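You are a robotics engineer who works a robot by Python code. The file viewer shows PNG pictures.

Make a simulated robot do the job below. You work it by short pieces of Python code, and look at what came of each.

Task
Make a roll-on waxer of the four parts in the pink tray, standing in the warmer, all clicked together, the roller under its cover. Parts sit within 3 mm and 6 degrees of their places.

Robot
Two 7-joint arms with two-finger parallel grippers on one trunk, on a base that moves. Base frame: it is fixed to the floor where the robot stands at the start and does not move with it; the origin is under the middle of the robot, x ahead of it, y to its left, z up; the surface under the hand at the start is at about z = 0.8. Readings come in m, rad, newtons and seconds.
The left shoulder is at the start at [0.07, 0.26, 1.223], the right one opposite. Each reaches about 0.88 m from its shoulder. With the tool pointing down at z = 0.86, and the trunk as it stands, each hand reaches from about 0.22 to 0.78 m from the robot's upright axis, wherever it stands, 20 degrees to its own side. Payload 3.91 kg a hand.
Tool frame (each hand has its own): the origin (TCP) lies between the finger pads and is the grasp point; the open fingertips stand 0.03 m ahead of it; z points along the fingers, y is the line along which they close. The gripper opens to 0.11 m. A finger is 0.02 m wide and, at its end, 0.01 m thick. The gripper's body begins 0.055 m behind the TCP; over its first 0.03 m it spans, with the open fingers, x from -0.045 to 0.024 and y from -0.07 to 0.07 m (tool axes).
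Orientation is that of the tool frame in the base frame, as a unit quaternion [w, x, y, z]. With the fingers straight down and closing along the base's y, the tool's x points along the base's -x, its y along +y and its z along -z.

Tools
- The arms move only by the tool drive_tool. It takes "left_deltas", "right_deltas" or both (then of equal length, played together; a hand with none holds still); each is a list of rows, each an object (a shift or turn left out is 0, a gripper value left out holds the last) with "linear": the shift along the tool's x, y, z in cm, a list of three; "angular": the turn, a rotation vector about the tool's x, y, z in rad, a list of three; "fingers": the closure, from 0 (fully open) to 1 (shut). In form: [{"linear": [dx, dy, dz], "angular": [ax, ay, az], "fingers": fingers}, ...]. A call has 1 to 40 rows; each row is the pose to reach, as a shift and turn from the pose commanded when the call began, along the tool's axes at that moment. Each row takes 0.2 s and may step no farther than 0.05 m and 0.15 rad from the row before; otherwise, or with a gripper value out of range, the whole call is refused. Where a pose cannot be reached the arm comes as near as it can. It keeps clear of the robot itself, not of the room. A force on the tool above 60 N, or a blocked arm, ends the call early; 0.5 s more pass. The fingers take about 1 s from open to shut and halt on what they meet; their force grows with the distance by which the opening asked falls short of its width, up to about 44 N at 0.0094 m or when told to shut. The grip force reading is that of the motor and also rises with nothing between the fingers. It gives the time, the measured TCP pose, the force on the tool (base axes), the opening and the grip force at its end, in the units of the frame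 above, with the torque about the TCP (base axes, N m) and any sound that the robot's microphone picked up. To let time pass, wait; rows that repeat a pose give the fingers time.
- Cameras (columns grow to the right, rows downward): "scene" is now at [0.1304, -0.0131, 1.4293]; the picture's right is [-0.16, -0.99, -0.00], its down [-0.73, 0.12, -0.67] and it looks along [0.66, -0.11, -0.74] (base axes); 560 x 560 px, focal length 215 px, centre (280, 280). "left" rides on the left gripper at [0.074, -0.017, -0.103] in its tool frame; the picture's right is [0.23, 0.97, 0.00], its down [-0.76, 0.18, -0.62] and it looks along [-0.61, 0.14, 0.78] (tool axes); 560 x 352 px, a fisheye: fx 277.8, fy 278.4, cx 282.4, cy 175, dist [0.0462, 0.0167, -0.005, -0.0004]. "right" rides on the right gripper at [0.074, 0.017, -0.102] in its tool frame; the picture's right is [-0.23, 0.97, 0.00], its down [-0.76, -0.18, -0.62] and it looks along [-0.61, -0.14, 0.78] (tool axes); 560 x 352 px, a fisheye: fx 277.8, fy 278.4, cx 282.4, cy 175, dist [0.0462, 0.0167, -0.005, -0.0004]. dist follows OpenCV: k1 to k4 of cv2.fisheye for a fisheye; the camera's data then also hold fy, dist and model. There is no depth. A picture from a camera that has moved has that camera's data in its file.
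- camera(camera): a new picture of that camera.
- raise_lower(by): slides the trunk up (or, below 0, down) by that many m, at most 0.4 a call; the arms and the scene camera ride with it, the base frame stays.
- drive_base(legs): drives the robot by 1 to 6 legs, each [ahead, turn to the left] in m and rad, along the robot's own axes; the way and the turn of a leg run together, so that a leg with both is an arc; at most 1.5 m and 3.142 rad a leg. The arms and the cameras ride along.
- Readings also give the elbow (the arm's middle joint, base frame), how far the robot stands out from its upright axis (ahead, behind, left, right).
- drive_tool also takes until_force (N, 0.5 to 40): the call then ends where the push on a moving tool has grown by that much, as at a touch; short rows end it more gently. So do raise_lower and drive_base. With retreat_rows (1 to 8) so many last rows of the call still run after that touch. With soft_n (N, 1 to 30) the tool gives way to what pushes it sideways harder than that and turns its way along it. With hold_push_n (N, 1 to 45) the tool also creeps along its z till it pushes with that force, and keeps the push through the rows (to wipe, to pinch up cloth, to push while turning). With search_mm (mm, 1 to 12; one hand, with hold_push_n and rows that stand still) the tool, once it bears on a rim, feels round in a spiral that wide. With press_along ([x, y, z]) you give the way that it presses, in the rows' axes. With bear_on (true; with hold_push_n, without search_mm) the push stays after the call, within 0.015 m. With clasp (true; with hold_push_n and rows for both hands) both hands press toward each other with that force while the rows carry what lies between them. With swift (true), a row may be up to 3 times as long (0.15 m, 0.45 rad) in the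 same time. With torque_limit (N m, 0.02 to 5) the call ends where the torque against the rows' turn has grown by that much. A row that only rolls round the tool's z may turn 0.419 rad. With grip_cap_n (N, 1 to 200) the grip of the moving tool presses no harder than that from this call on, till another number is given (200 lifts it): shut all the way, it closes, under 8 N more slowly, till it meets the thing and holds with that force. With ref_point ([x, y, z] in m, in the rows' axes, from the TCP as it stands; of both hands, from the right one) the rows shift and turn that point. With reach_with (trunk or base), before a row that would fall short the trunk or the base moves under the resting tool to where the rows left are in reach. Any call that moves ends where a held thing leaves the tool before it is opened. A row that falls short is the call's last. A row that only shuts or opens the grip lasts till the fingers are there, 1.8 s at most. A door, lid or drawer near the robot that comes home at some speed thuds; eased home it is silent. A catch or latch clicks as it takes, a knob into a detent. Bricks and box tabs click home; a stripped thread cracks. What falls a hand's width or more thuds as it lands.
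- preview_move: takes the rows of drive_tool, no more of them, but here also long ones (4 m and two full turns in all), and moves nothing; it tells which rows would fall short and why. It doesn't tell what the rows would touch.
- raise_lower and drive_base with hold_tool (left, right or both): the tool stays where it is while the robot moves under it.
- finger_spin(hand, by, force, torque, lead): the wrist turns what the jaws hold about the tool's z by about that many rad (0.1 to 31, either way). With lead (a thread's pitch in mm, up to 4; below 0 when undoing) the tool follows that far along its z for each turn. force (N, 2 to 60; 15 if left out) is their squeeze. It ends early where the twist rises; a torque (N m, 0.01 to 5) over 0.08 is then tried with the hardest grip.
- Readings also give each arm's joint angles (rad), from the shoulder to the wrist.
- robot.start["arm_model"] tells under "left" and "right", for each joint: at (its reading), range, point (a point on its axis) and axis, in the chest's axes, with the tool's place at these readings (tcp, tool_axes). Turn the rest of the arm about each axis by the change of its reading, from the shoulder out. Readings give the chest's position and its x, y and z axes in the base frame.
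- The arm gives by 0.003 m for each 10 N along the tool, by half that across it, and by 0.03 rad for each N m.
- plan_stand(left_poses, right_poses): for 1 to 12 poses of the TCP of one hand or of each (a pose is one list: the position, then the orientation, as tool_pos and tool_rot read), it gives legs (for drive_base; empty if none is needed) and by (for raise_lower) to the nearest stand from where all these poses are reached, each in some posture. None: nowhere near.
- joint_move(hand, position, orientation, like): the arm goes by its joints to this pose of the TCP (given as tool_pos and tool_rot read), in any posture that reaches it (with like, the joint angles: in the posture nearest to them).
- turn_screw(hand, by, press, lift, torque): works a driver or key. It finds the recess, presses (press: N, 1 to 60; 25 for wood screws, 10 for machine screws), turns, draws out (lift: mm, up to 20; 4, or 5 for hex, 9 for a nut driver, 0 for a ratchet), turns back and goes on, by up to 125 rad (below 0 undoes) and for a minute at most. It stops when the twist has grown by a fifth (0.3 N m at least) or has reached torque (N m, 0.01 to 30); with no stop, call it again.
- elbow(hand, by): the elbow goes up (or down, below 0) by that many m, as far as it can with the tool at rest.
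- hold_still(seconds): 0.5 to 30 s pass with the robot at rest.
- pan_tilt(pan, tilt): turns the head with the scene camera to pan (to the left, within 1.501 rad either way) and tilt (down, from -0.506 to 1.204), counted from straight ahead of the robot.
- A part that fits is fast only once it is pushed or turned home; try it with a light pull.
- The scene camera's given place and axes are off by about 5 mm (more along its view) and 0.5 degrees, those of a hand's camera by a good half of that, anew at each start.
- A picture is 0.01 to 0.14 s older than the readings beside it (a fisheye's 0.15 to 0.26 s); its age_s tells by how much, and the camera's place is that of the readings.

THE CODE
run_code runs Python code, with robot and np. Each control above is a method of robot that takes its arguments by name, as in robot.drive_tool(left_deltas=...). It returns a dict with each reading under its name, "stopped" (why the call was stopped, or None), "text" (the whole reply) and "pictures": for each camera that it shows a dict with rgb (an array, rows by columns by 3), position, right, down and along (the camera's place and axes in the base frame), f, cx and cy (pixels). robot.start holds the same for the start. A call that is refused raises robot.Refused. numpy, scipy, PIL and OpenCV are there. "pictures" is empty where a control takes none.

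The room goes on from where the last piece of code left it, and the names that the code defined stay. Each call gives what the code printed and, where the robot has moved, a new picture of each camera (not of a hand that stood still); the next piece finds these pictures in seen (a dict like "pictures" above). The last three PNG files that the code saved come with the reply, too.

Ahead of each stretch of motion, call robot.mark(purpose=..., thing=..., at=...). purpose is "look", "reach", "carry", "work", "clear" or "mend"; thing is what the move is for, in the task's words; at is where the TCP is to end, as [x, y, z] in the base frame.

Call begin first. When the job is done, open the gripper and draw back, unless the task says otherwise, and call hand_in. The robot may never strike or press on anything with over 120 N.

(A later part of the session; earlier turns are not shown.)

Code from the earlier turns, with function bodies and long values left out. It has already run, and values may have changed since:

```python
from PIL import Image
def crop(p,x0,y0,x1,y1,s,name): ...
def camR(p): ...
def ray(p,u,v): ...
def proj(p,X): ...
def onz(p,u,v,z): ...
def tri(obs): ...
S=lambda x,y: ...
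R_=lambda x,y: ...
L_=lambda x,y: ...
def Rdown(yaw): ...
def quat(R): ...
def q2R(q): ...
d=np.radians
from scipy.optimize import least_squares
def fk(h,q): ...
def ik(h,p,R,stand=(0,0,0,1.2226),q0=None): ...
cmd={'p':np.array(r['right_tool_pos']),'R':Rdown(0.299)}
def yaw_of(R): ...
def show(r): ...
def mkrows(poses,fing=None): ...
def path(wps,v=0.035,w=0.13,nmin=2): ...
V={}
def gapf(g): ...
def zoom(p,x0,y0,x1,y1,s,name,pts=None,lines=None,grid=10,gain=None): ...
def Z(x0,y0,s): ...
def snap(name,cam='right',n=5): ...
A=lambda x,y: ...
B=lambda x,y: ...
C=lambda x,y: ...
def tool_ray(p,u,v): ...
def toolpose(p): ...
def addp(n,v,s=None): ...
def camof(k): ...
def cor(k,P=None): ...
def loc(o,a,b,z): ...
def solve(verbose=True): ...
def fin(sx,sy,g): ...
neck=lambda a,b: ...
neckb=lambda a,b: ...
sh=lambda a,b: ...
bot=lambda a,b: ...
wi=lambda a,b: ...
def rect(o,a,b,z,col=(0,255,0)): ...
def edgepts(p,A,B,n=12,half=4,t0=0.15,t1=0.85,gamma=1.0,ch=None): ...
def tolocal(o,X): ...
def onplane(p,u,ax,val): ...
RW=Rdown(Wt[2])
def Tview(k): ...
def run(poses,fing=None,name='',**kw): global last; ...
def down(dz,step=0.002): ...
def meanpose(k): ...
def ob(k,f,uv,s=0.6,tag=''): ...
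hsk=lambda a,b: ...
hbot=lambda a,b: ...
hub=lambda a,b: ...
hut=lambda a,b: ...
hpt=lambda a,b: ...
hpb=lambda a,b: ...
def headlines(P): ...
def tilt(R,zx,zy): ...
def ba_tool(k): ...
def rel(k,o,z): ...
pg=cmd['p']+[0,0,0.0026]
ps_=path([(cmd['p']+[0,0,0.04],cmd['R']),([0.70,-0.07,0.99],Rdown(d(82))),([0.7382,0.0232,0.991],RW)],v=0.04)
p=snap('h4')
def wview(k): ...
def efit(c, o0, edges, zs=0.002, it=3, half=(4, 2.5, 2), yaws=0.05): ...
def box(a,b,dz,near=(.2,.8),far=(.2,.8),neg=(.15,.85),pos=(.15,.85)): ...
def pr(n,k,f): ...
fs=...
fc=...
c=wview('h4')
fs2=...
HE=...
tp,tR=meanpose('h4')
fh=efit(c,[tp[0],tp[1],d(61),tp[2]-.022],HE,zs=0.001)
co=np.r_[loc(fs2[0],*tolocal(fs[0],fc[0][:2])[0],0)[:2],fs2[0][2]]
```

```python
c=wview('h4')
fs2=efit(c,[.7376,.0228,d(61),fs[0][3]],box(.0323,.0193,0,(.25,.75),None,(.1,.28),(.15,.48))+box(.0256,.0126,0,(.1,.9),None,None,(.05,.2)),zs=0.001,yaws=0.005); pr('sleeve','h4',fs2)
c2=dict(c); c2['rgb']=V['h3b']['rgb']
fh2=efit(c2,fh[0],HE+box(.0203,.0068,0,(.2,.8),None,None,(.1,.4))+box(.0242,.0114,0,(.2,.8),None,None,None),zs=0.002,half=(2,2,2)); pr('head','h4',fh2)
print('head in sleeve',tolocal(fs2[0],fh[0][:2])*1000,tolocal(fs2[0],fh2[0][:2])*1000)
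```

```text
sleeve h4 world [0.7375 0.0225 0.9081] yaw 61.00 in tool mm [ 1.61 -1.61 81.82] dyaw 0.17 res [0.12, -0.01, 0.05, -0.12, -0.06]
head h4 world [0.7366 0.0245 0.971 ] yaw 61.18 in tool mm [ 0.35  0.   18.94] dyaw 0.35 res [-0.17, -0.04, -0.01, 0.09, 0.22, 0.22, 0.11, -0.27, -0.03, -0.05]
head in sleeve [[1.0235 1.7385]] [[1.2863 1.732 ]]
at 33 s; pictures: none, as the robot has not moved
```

```python
def dl(a,b,z=0,yaw=61): return loc([0,0,d(yaw)],a,b,z)*1e-3
Rn=Rdown(d(60.4))
p0=cmd['p']+dl(-0.9,-2.2)
r=run([(p0+[0,0,-0.002],Rn),(p0+[0,0,-0.004],Rn)],None,'head align')
p=snap('h5'); c=wview('h5')
SE=box(.0323,.0193,0,(.25,.75),None,(.1,.26),(.15,.48))+box(.0256,.0126,0,(.1,.9),None,None,(.05,.18))
fs2=efit(c,fs2[0],SE,zs=0.001,yaws=0.005); pr('sleeve','h5',fs2)
def held(k,v):
    tp,tR=meanpose(k); return tp+tR@np.array(v)*1e-3
hb=held('h5',[0.45,0,39.3]); print('head bottom',hb,tolocal(fs2[0],hb[:2])*1000)
zoom(c,220,30,345,185,6,'b.png',pts=fs2[2]);
```

```text
t 33.3 pos [0.7387, 0.0235, 0.9852] yaw 60.51 z-axis [ 0.001  -0.0017 -1.    ] F [0.0, 0.1, 0.2] T [0.02, -0.02, 0.03] gap 0.0223 grip 34.4 stopped None | cmd [0.7397 0.0213 0.987 ]
   > right joints allow a turn about the tool's z of: [1.396, -5.061]
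sleeve h5 world [0.7371 0.0238 0.9072] yaw 61.02 in tool mm [ 0.53  1.84 78.18] dyaw 0.48 res [0.13, -0.07, 0.02, -0.15, -0.06]
head bottom [0.7387 0.023  0.9461] [[ 0.0747 -1.8053]]
at 33 s; pictures: scene, right, b.png
```

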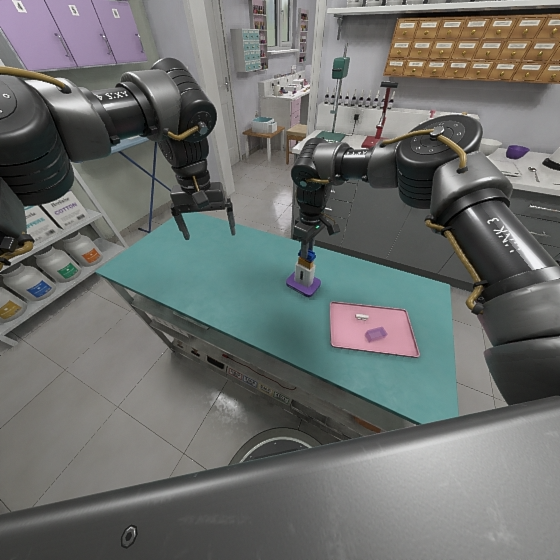

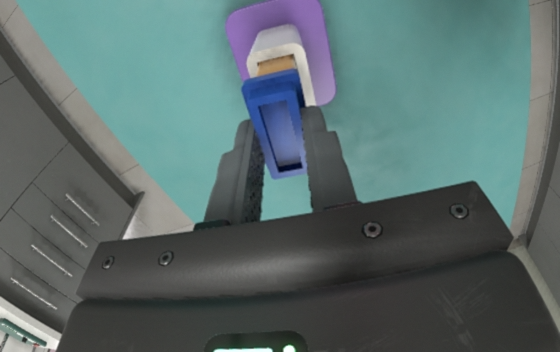

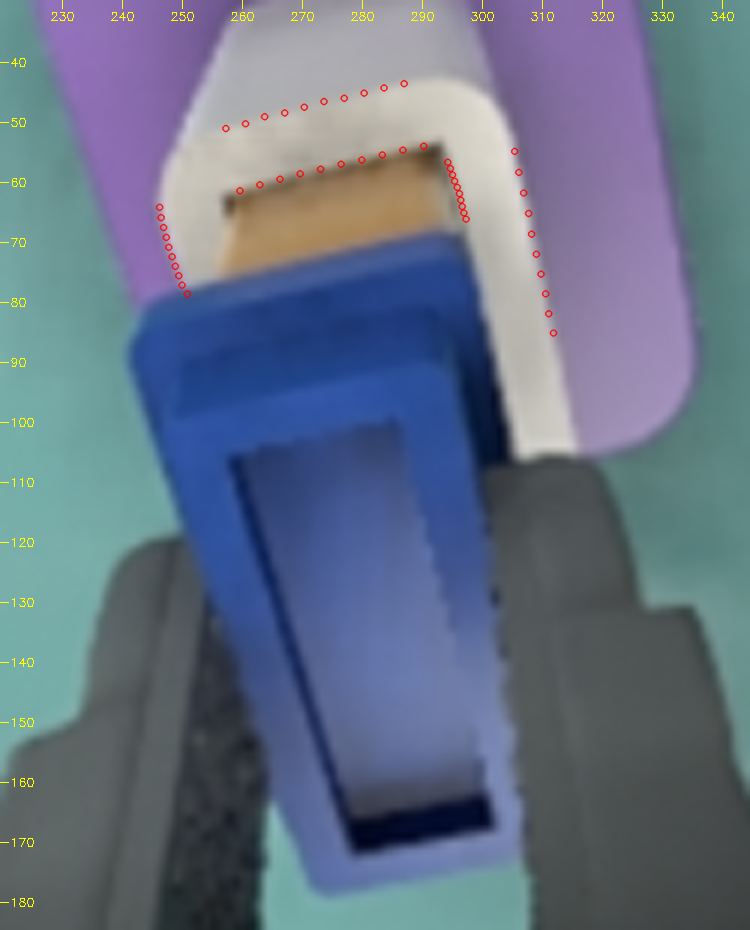

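```python
p0=cmd['p']+dl(0.2,1.2)
r=run([(p0+[0,0,-z],Rn) for z in (0.0005,0.0015,0.003,0.005,0.007,0.009,0.011,0.013)],None,'head on',until_force=8)
p=snap('h6'); c=wview('h6'); snap('L10','left')
fs2=efit(c,fs2[0],SE,zs=0.001,yaws=0.005); pr('sleeve','h6',fs2)
hb=held('h6',[0.45,0,39.3]); print('head bottom',hb,tolocal(fs2[0],hb[:2])*1000)
zoom(c,220,30,345,185,6,'b.png',pts=fs2[2]);zoom(cor('L10'),0,0,130,95,8,'c.png',gain=0.8);
```

```text
t 35.4 pos [0.7375, 0.0241, 0.9815] yaw 60.51 z-axis [ 0.001  -0.0017 -1.    ] F [0.5, -0.6, -0.1] T [0.03, 0.01, 0.01] gap 0.0223 grip 34.5 stopped stopped in row 8 (right hand): the force on the tool changed by as much as was asked; the commanded pose now lies on the row's line, as far along as the tool got | cmd [0.7387 0.0221 0.9815]
   > right joints allow a turn about the tool's z of: [1.396, -5.061]
   > stopped in row 8 (right hand): the force on the tool changed by as much as was asked; the commanded pose now lies on the row's line, as far along as the tool got
sleeve h6 world [0.7376 0.0231 0.9081] yaw 61.03 in tool mm [ 0.64  0.34 72.97] dyaw 0.54 res [0.1, -0.04, 0.08, -0.1, -0.1]
head bottom [0.738  0.0232 0.9418] [[ 0.2214 -0.3248]]
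at 35 s; pictures: scene, right, b.png, c.png
```

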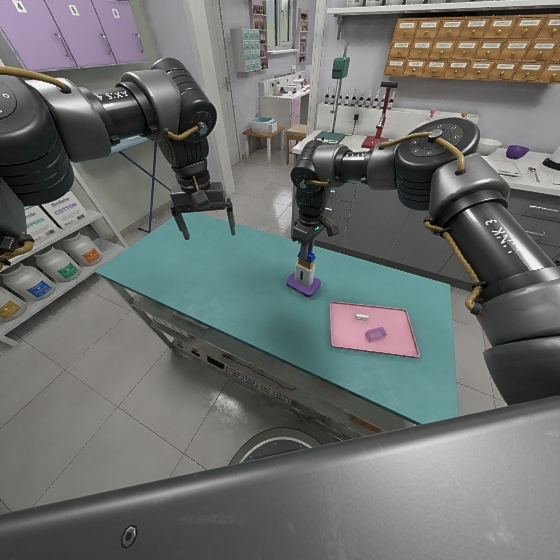

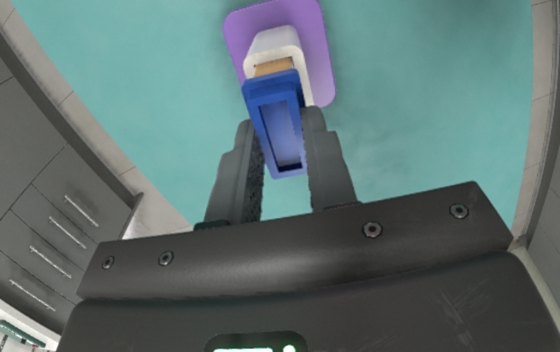

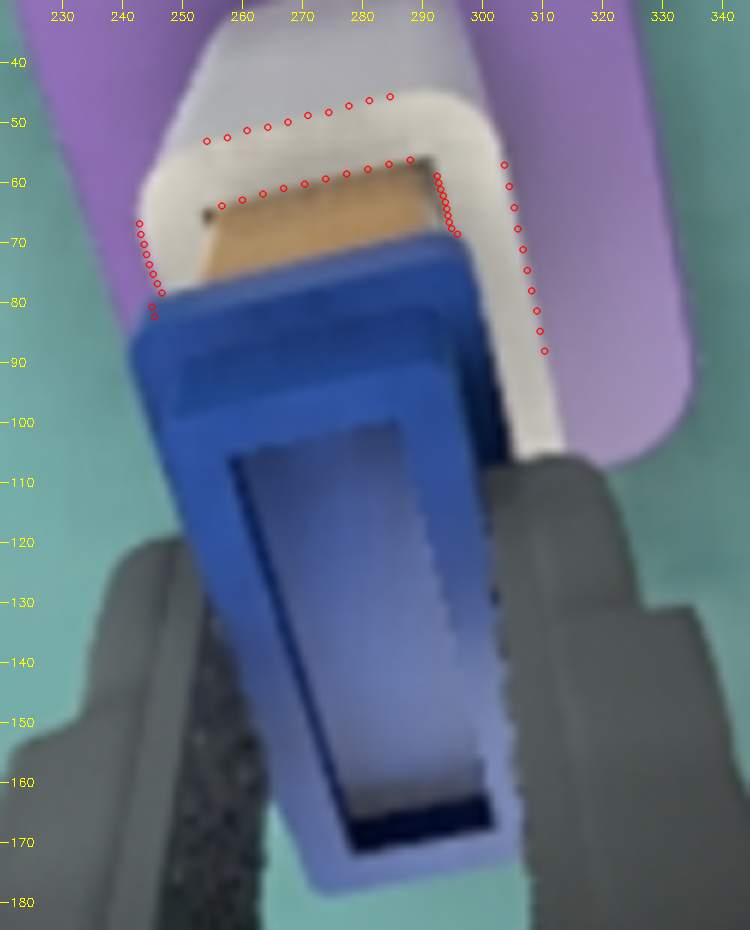

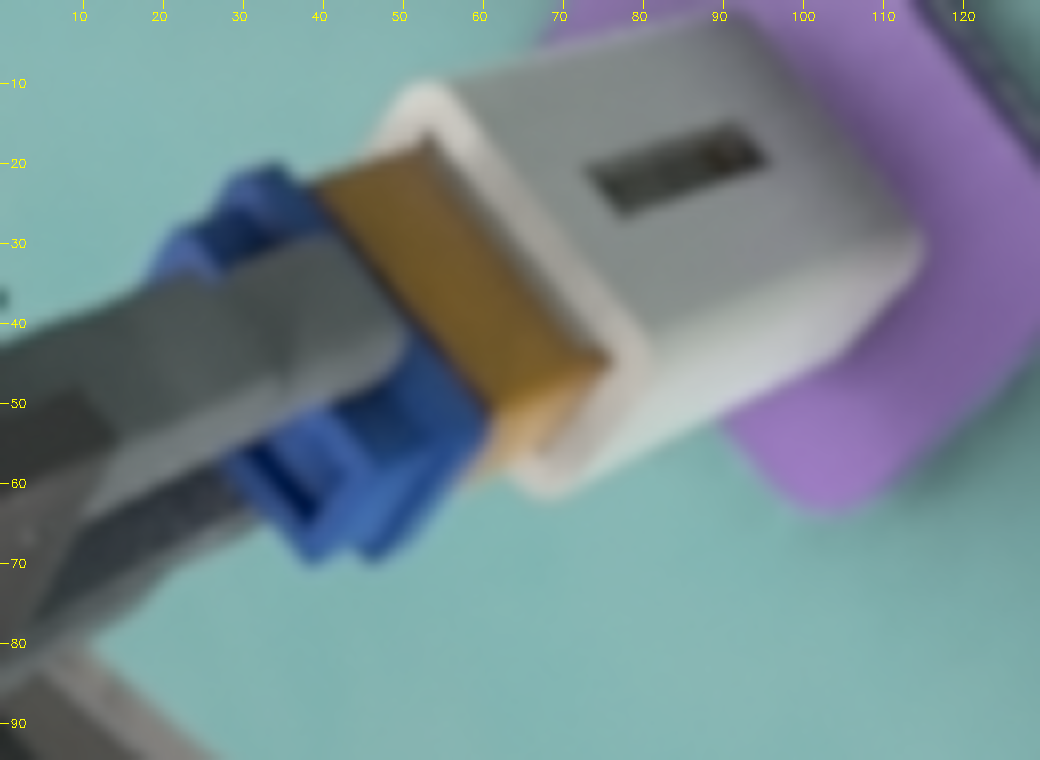

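```python
robot.mark(purpose="work",thing="roller head",at=[0.738,0.023,0.975])
r=run(down(0.020,0.0025),None,'press head',until_force=30)
p=snap('h7'); c=wview('h7'); snap('L11','left')
SE=box(.0323,.0193,0,(.25,.75),None,(.1,.2),(.15,.48))+box(.0256,.0126,0,(.1,.9),None,None,(.04,.12))
fs2=efit(c,fs2[0],SE,zs=0.001,yaws=0.005); pr('sleeve','h7',fs2)
tp,tR=meanpose('h7'); fh=efit(c,[tp[0],tp[1],d(61),tp[2]-.019],HE,zs=0.002); pr('head','h7',fh)
print(tolocal(fs2[0],fh[0][:2])*1000)
zoom(c,220,30,345,195,6,'b.png',pts=np.r_[fs2[2],fh[2]]);zoom(cor('L11'),0,0,130,95,8,'c.png',gain=0.8);
```

```text
t 37.3 pos [0.7369, 0.0242, 0.9745] yaw 60.41 z-axis [ 0.0089  0.0006 -1.    ] F [-0.1, 0.4, 29.1] T [-0.11, 0.08, 0.03] gap 0.0223 grip 34.3 stopped None | cmd [0.7387 0.0221 0.9615]
   > right joints allow a turn about the tool's z of: [1.396, -5.061]
   > heard: snap
sleeve h7 world [0.7368 0.0236 0.9077] yaw 61.11 in tool mm [ 0.62  0.03 67.16] dyaw 0.70 res [0.12, -0.08, 0.13, -0.13, -0.69]
head h7 world [0.7365 0.0236 0.9562] yaw 60.78 in tool mm [ 0.54 -0.03 18.61] dyaw 0.38 res [-0.19, -0.01, 0.12, -0.01, 0.17, 0.09, -0.06]
[[-0.2214  0.3195]]
at 37 s; pictures: scene, right, left, b.png, c.png
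```

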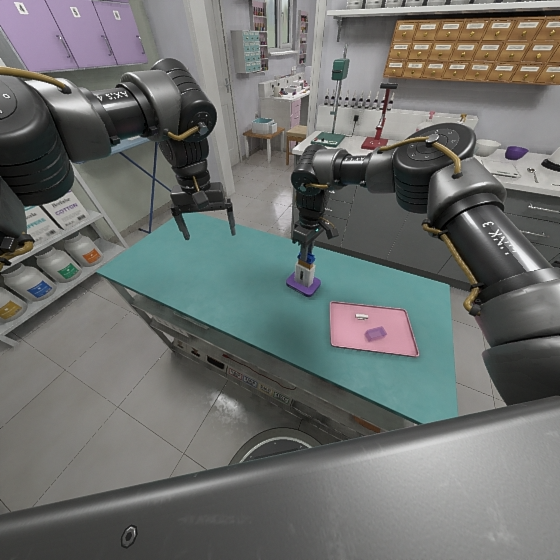

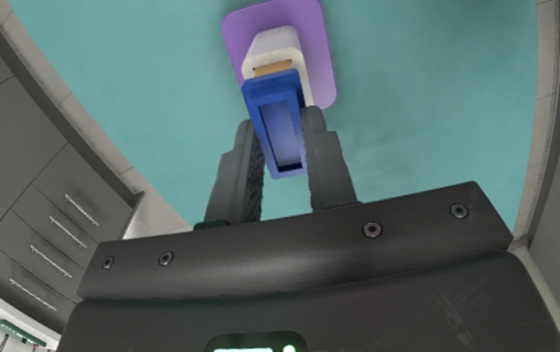

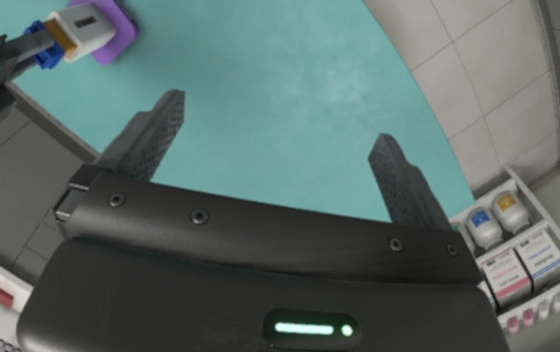

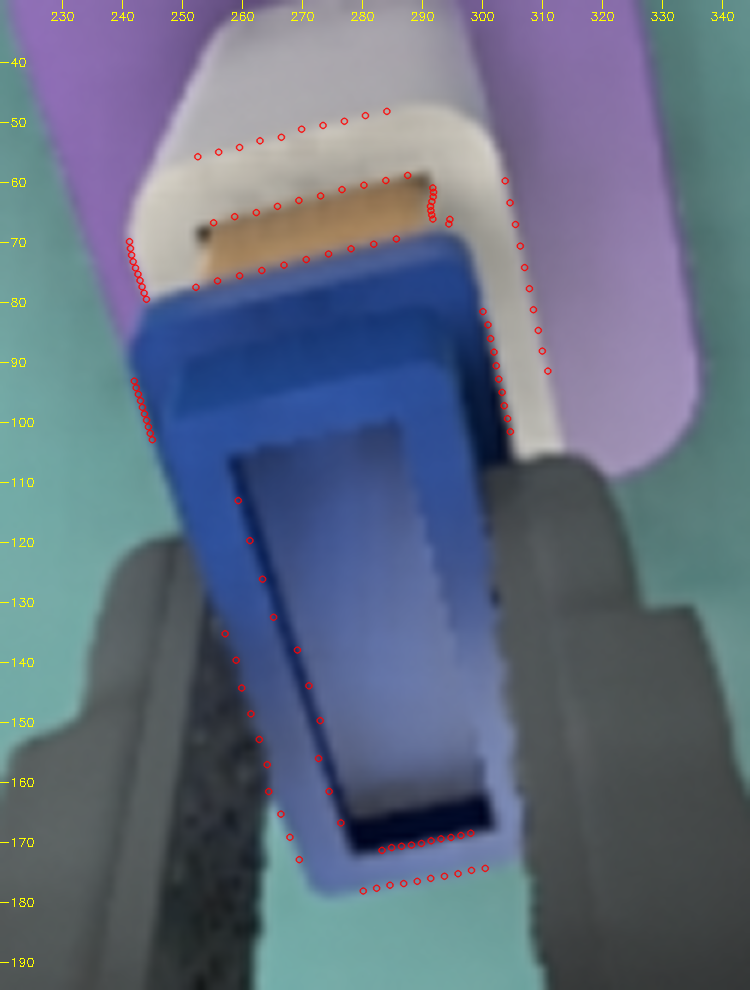

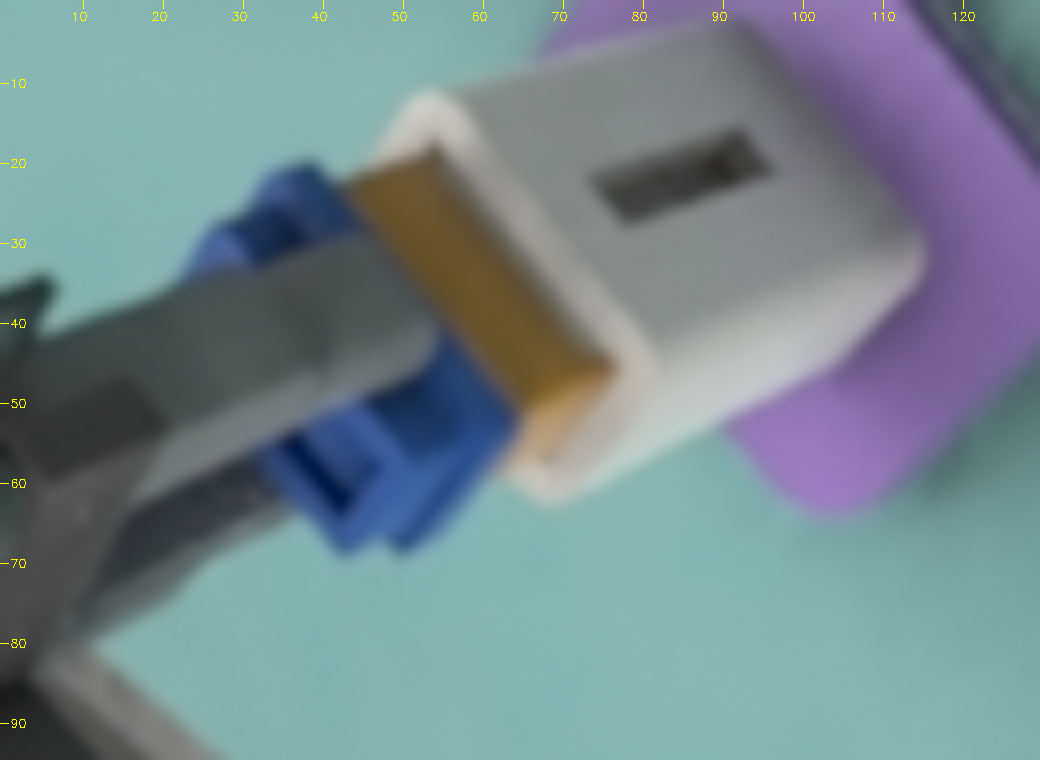

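```python
pxy=cmd['p'].copy()
def atz(z): return (np.array([pxy[0],pxy[1],z]),cmd['R'])
r=run([atz(0.969),atz(0.976),atz(0.982),atz(0.982),atz(0.982),atz(0.982)],None,'pull head')
p=snap('h8'); snap('L12','left')
a=zoom(cor('L10'),15,0,115,80,7,None,gain=0.6);b=zoom(cor('L12'),15,0,115,80,7,None,gain=0.6);Image.fromarray(np.hstack([a,b])).save('c.png')
a=zoom(cor('h6'),230,35,330,115,7,None);b=zoom(cor('h8'),230,35,330,115,7,None);Image.fromarray(np.hstack([a,b])).save('b.png')
```

```text
t 38.8 pos [0.7362, 0.0244, 0.981] yaw 60.51 z-axis [ 0.003  -0.0052 -1.    ] F [-0.2, 0.3, -1.6] T [-0.03, -0.06, -0.03] gap 0.0223 grip 34.0 stopped None | cmd [0.7387 0.0221 0.982 ]
   > right joints allow a turn about the tool's z of: [1.396, -5.061]
at 39 s; pictures: scene, right, left, c.png, b.png
```

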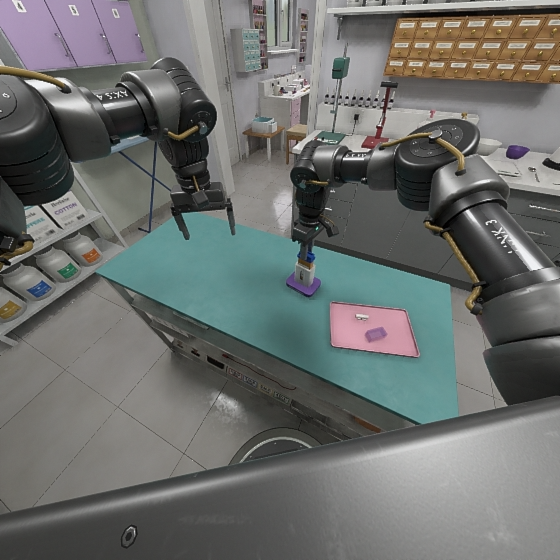

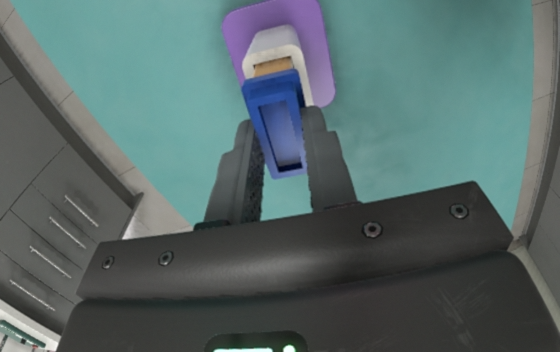

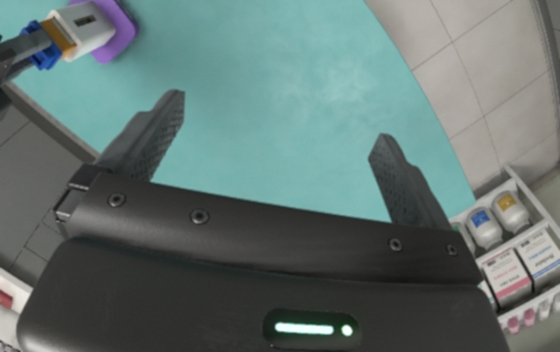

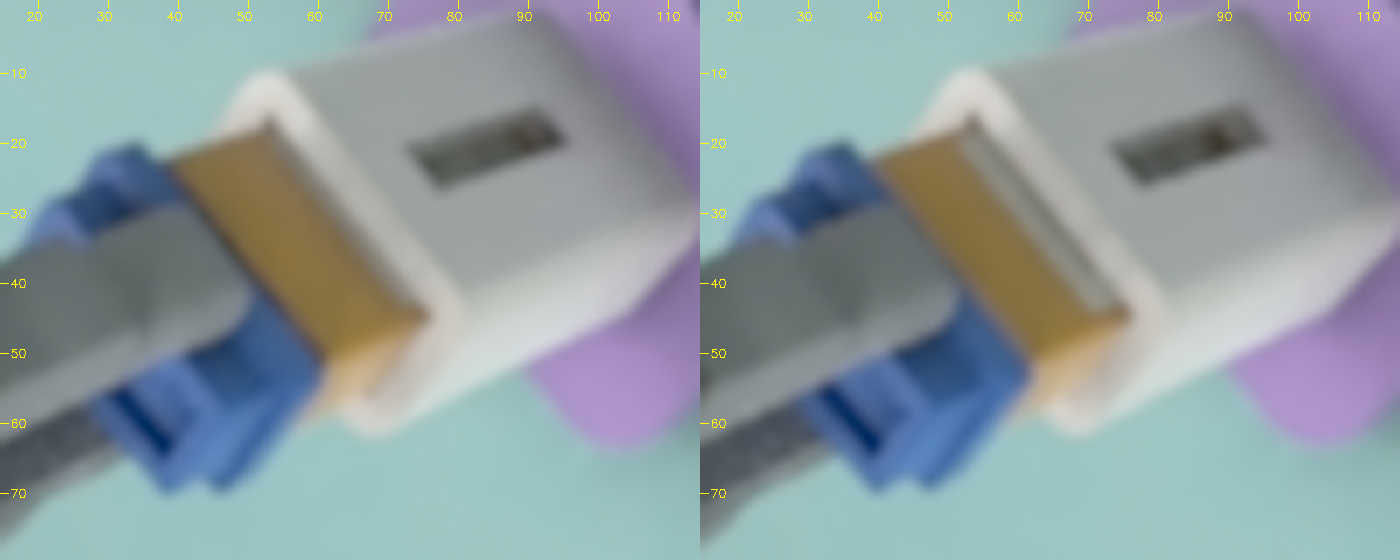

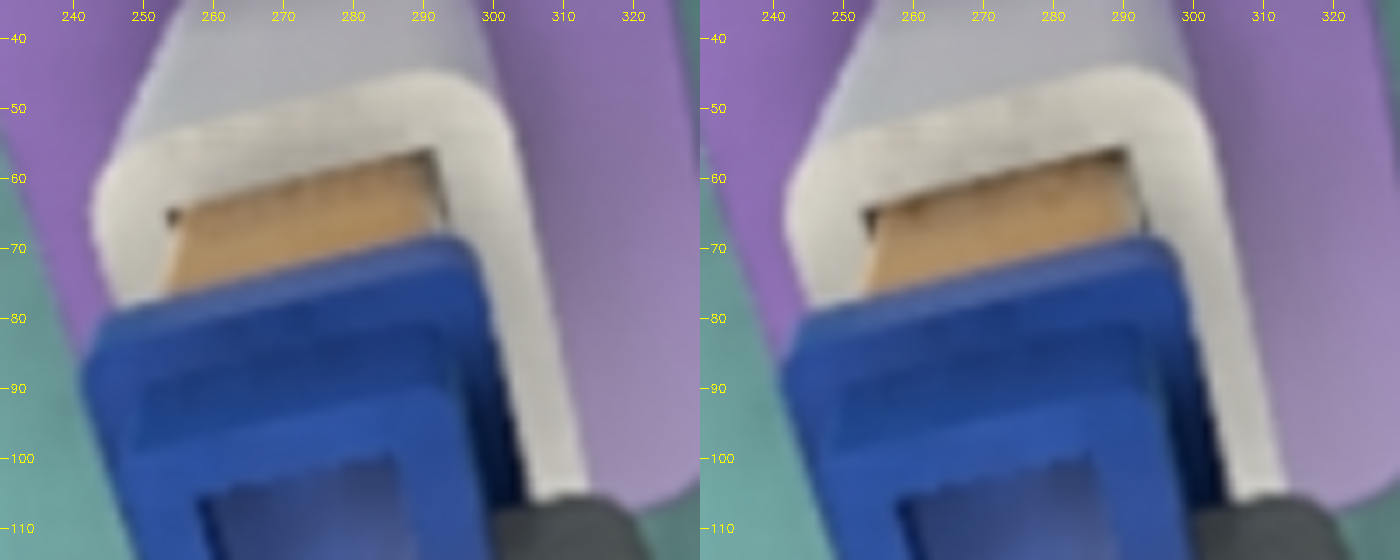

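```python
r=run([atz(0.978),atz(0.9745),atz(0.9745)],None,'set down')
robot.mark(purpose="clear",thing="roller head",at=[0.7387,0.0221,1.005])
r=run([atz(0.9745)],gapf(0.036),'release head')
snap('h9'); snap('L13','left')
robot.mark(purpose="reach",thing="roller",at=[0.6145,-0.180,0.837])
ps_=path([(cmd['p']+[0,0,0.03],cmd['R']),([0.685,-0.065,0.995],Rdown(d(72))),([0.6155,-0.1815,0.868],Rdown(d(88.6)))],v=0.035)
n=len(ps_)
r=run(ps_,[gapf(0.036)]*3+[gapf(0.026)]*(n-3),'to roller')
p=snap('r1');snap('L14','left'); print(meanpose('r1')[0])
zoom(p,235,55,335,165,8,'a.png');zoom(V['h9'],220,30,345,195,6,'b.png');
```

```text
t 39.6 pos [0.7369, 0.0244, 0.975] yaw 60.26 z-axis [ 0.0045  0.0003 -1.    ] F [-0.3, -0.9, 3.5] T [0.01, 0.0, -0.01] gap 0.0223 grip 34.8 stopped None | cmd [0.7387 0.0221 0.9745]
   > right joints allow a turn about the tool's z of: [1.396, -5.061]
t 40.5 pos [0.7374, 0.024, 0.9729] yaw 60.51 z-axis [ 0.0035  0.002  -1.    ] F [-1.0, 0.6, 0.1] T [0.03, 0.01, 0.01] gap 0.036 grip 0.1 stopped None | cmd [0.7387 0.0221 0.9745]
   > right joints allow a turn about the tool's z of: [1.396, -5.061]
t 43.3 pos [0.6158, -0.1786, 0.8659] yaw 88.54 z-axis [ 0.007  -0.0043 -1.    ] F [0.0, -0.3, -0.1] T [0.0, -0.02, 0.02] gap 0.0262 grip 0.1 stopped None | cmd [ 0.6155 -0.1815  0.868 ]
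   > right joints allow a turn about the tool's z of: [1.571, -4.363]
[ 0.6154 -0.1785  0.8663]
at 43 s; pictures: scene, right, a.png, b.png
```

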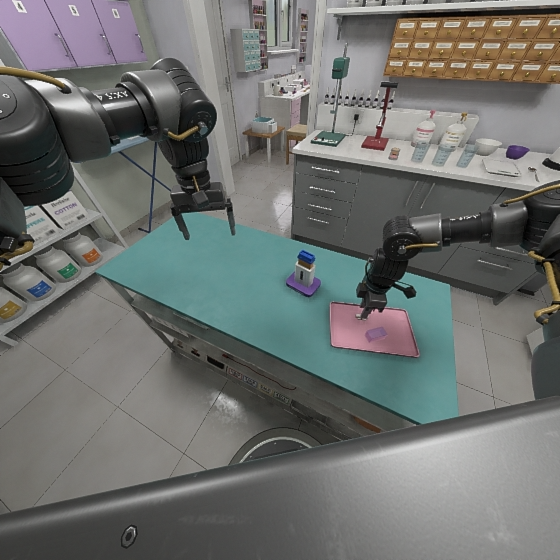

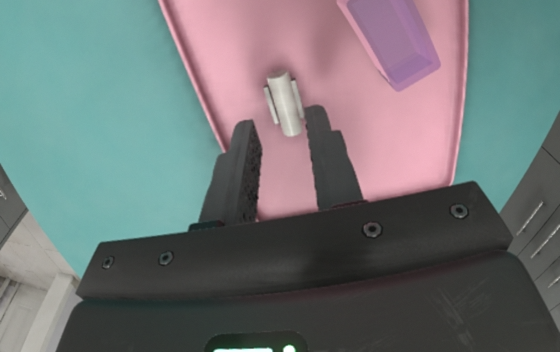

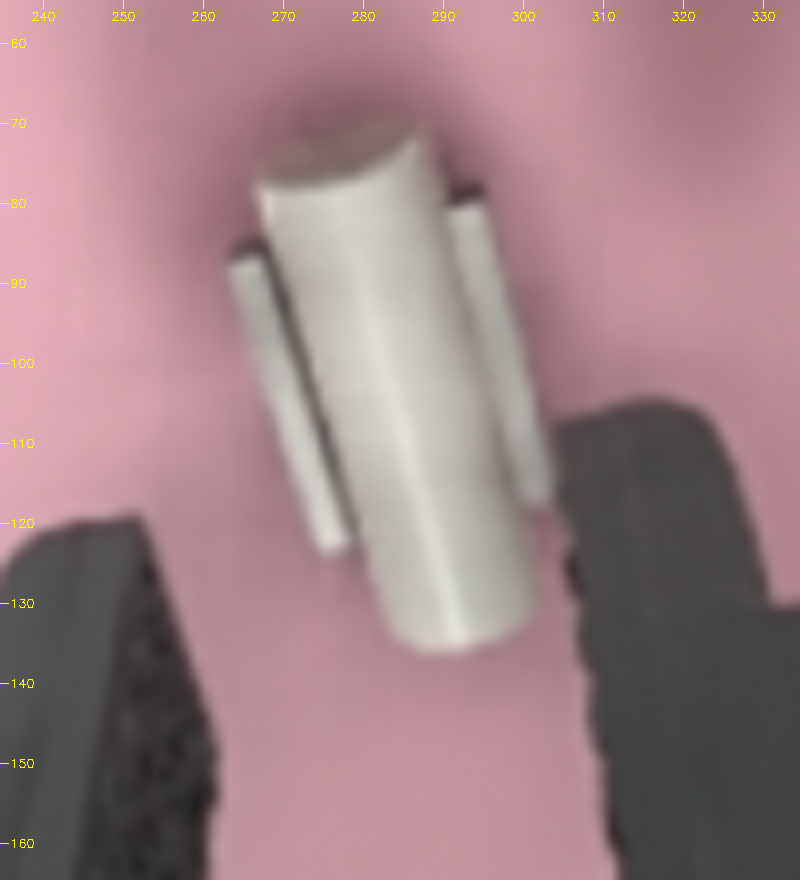

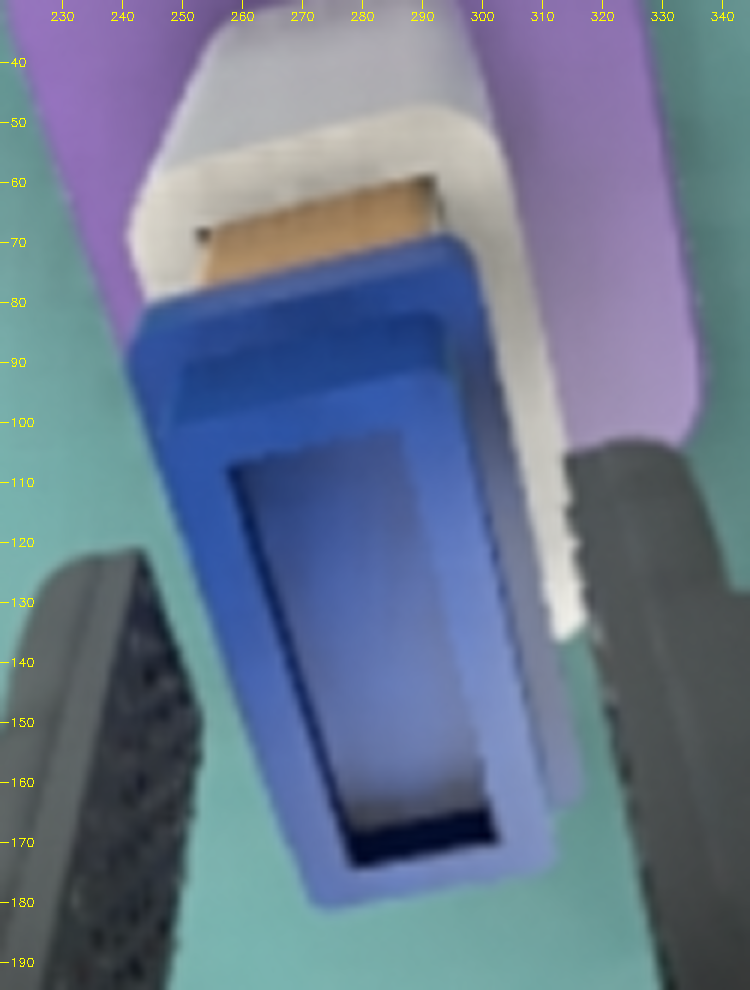

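```python
c=wview('r1'); zr=Z(235,55,8)
def cyl_curves(o,L,rad,n=90):
    t=np.linspace(0,2*np.pi,n)
    return [np.array([loc(o,a*L,rad*np.cos(x),o[3]+rad*np.sin(x)) for x in t]) for a in (-1,1)]
def polyd(u,C):
    a,b=C[:-1],C[1:]; ab=b-a; t=np.clip(((u-a)*ab).sum(1)/((ab**2).sum(1)+1e-12),0,1); return np.linalg.norm(a+ab*t[:,None]-u,axis=1).min()
def axis_dist(c,o,u):
    oo,dd=ray(c,*u); ax=np.array([np.cos(o[2]),np.sin(o[2]),0]); n=np.cross(dd,ax); n/=np.linalg.norm(n); return abs((np.array([o[0],o[1],o[3]])-oo)@n)
near=[zr(*x) for x in [(256,184),(290,191),(330,184),(370,170),(400,151),(421,128)]]
far=[zr(*x) for x in [(392,635),(415,650),(445,654),(480,650),(510,638),(530,620)]]
side=[zr(*x) for x in [(266,222),(290,300),(318,395),(349,500),(374,585),(435,170),(527,545),(535,585)]]
rail=[((-1,-1,1,1),(227,264)),((-1,-1,0,1),(262,254)),((1,-1,1,1),(318,559)),((1,-1,0,1),(351,550)),((-1,1,0,1),(450,206)),((-1,1,1,1),(484,198)),((1,1,1,1),(553,503)),((-1,1,1,0),(481,180)),((-1,-1,1,0),(230,245))]
ZT=0.803
def res(x):
    o=np.array([x[0],x[1],x[2],ZT+x[4]]); Cn,Cf=[proj(c,C) for C in cyl_curves(o,x[3],x[4])]
    out=[polyd(np.array(u),Cn) for u in near]+[polyd(np.array(u),Cf) for u in far]+[(axis_dist(c,o,u)-x[4])*1700 for u in side]
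    for (a,b,ou,top),u in rail: out+=list(proj(c,loc(o,a*x[5]+x[9],b*(x[7] if ou else x[6])+x[10],ZT+top*x[8]))[0]-zr(*u))
    return np.array(out)
s=least_squares(res,[.612,-.18,d(89),.0195,.006,.012,.007,.0095,.003,0,0],x_scale=1e-3); print(s.x*1000,np.degrees(s.x[2]),s.fun.round(1))
ro=np.array([s.x[0],s.x[1],s.x[2],ZT+s.x[4]]); pr('roller','r1',(ro,0))
zoom(c,325,0,455,100,8,'a.png');
```

```text
[ 613.1948 -180.291  1565.5773   19.743     6.2894   13.0355    7.2118    9.8334    4.1091    0.0647   -0.564 ] 89.70097033855546 [ 0.1  0.3  0.2  0.   0.6  0.1  0.3  0.4  0.1  0.2  0.3  0.   0.  -0.   0.   0.1  0.1  0.4 -0.1 -0.4 -0.  -0.3 -0.2 -0.1  0.1 -0.2 -0.1 -0.  -0.2
  0.2 -0.1  0.2  0.6  0.1 -0.   0.3  0.  -0.2]
roller r1 world [ 0.6132 -0.1803  0.8093] yaw 89.70 in tool mm [ 1.69  2.54 56.95] dyaw 1.12 res 0
at 43 s; pictures: a.png
```

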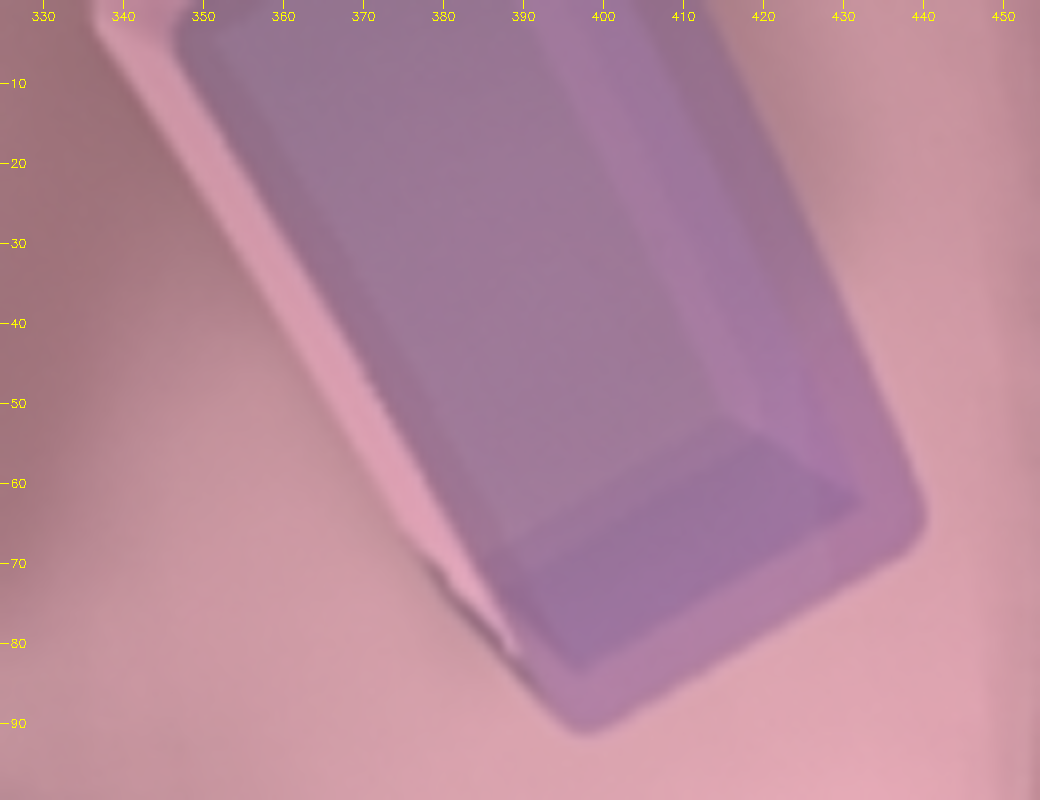

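```python
mp,mR=meanpose('r1'); print(mR[:,2])
cmd['p']=mp+[0,-0.0004,0.0004]; cmd['R']=tilt(cmd['R'],0.003,-0.002)
r=run(path([([ro[0],ro[1],0.8475],Rdown(d(89.5)))],v=0.008),gapf(0.0172),'to roller 2')
p=snap('r2'); c=wview('r2'); print(meanpose('r2')[0])
def cyl_lines(o,L=0.01974,rad=0.0063,col=(0,255,0)):
    out=[]
    for C in cyl_curves(o,L,rad,17): out+=[(C[i],C[i+1],col) for i in range(16)]
    return out
a=zoom(c,240,65,325,165,8,None);b=zoom(c,240,65,325,165,8,None,lines=cyl_lines(ro));Image.fromarray(np.hstack([a,b])).save('a.png')
```

```text
[ 0.0069 -0.0023 -1.    ]
t 45.0 pos [0.6137, -0.1808, 0.8478] yaw 89.11 z-axis [-0.0043 -0.0014 -1.    ] F [-0.8, 0.6, 0.2] T [-0.04, 0.01, 0.0] gap 0.0182 grip 0.1 stopped None | cmd [ 0.6132 -0.1803  0.8475]
   > right joints allow a turn about the tool's z of: [1.571, -4.363]
[ 0.6134 -0.1807  0.8478]
at 45 s; pictures: scene, right, a.png
```

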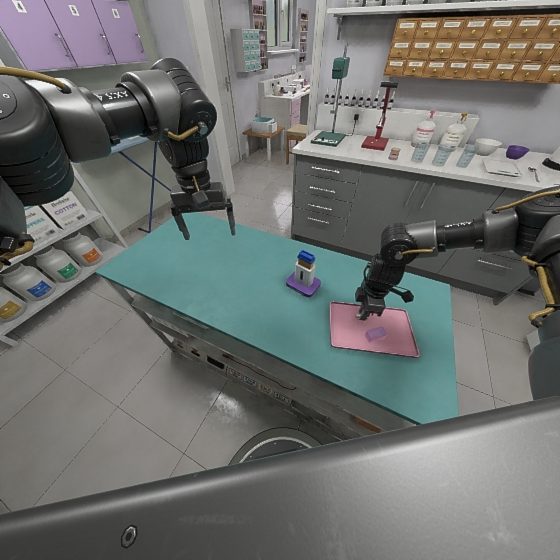

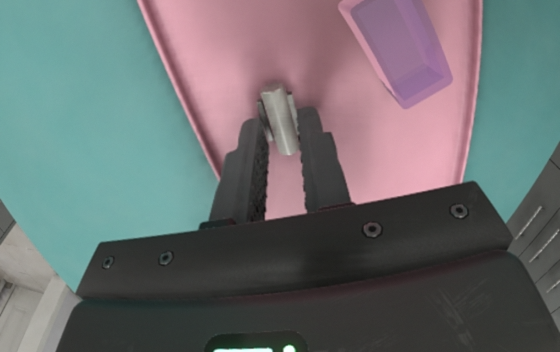

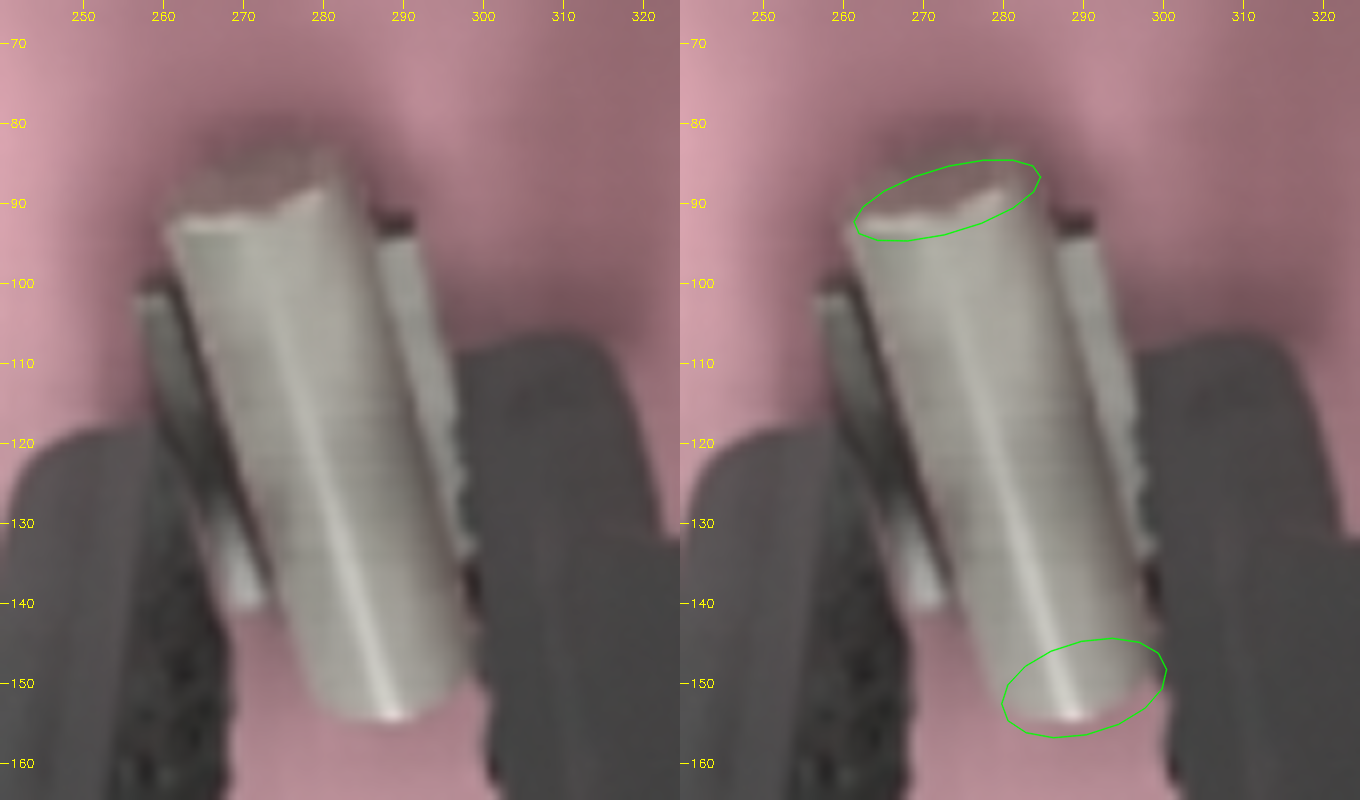

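```python
p0=cmd['p']+cmd['R']@np.array([0.0005,0,0])
r=run([(np.array([p0[0],p0[1],z]),cmd['R']) for z in (0.844,0.841,0.839,0.8375,0.8365,0.8355,0.8345,0.8335)],None,'to roller 3',until_force=2.5)
p=snap('r3'); c=wview('r3'); print(meanpose('r3')[0])
a=zoom(c,240,70,325,175,8,None);b=zoom(c,240,70,325,175,8,None,lines=cyl_lines(ro));Image.fromarray(np.hstack([a,b])).save('a.png')
```

```text
t 46.5 pos [0.6131, -0.1826, 0.8385] yaw 89.11 z-axis [-0.0014 -0.0014 -1.    ] F [-0.4, 0.9, 0.2] T [-0.02, -0.02, 0.02] gap 0.0182 grip 0.1 stopped stopped in row 5 (right hand): the force on the tool changed by as much as was asked; the commanded pose now lies on the row's line, as far along as the tool got | cmd [ 0.6132 -0.1808  0.8385]
   > right joints allow a turn about the tool's z of: [1.745, -4.363]
   > stopped in row 5 (right hand): the force on the tool changed by as much as was asked; the commanded pose now lies on the row's line, as far along as the tool got
[ 0.6134 -0.1823  0.8387]
at 46 s; pictures: scene, right, a.png
```

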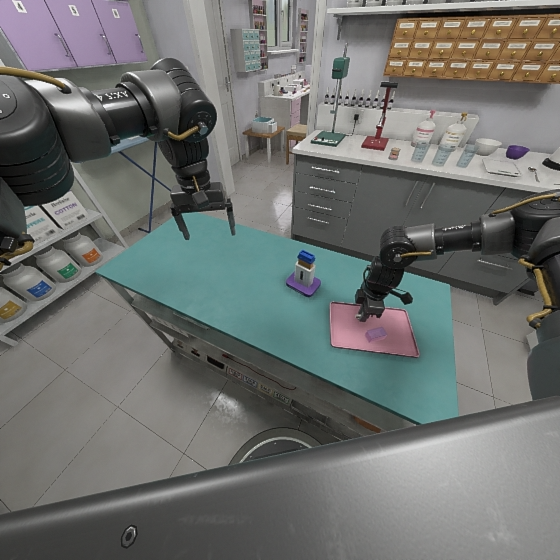

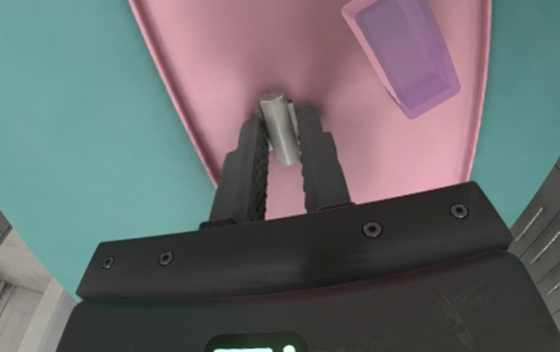

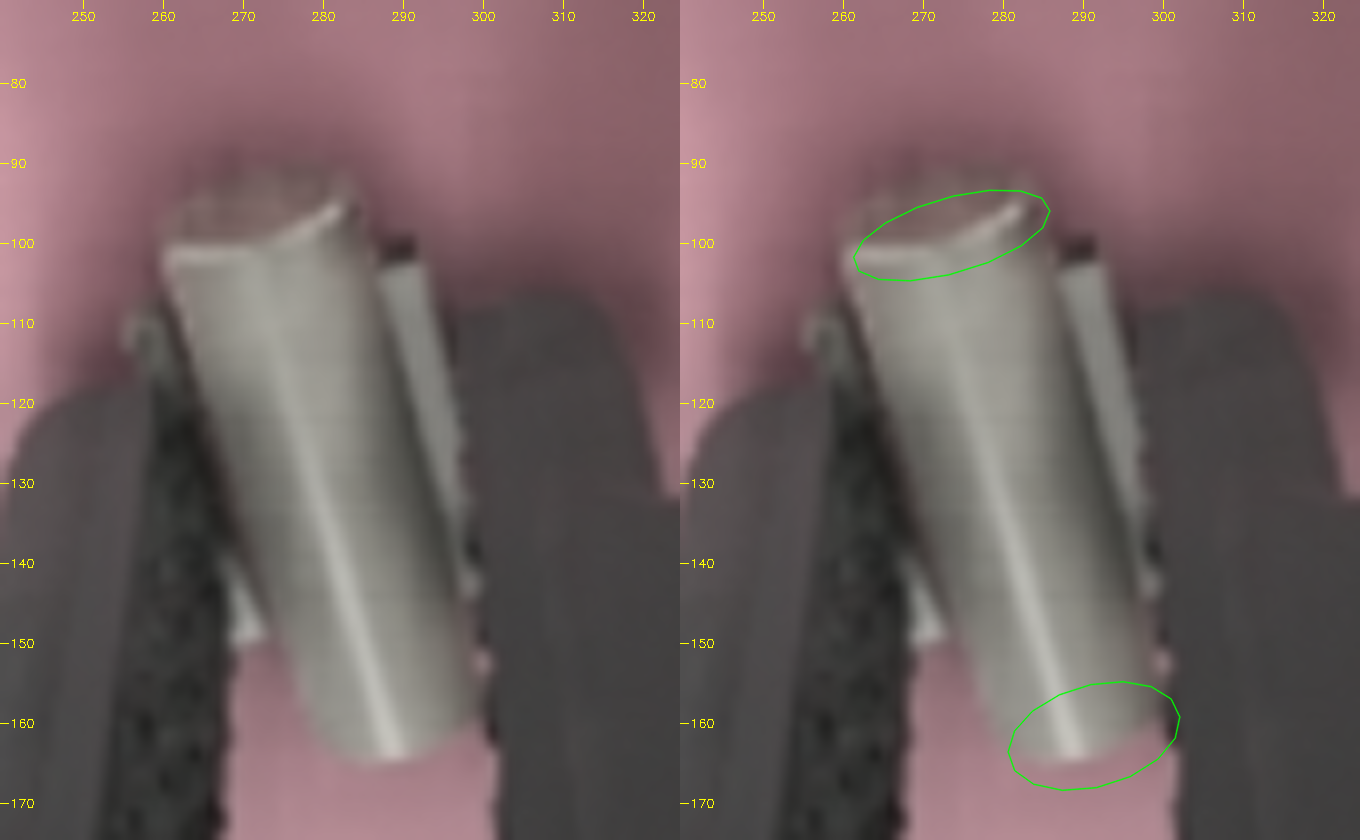

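```python
r=run([(cmd['p']+[0,0,-0.0002],cmd['R'])],1.0,'grip roller',grip_cap_n=25)
p=snap('r4'); c=wview('r4'); print(meanpose('r4')[0])
a=zoom(V['r3'],240,70,325,175,8,None);b=zoom(c,240,70,325,175,8,None);Image.fromarray(np.hstack([a,b])).save('a.png')
```

```text
t 47.8 pos [0.6126, -0.1827, 0.8385] yaw 89.68 z-axis [-0.0014 -0.0014 -1.    ] F [-0.4, 0.4, 0.8] T [0.0, 0.02, 0.02] gap 0.0118 grip 25.8 stopped None | cmd [ 0.6132 -0.1808  0.8383]
   > right joints allow a turn about the tool's z of: [1.571, -4.363]
[ 0.6127 -0.1822  0.8388]
at 48 s; pictures: scene, right, a.png
```

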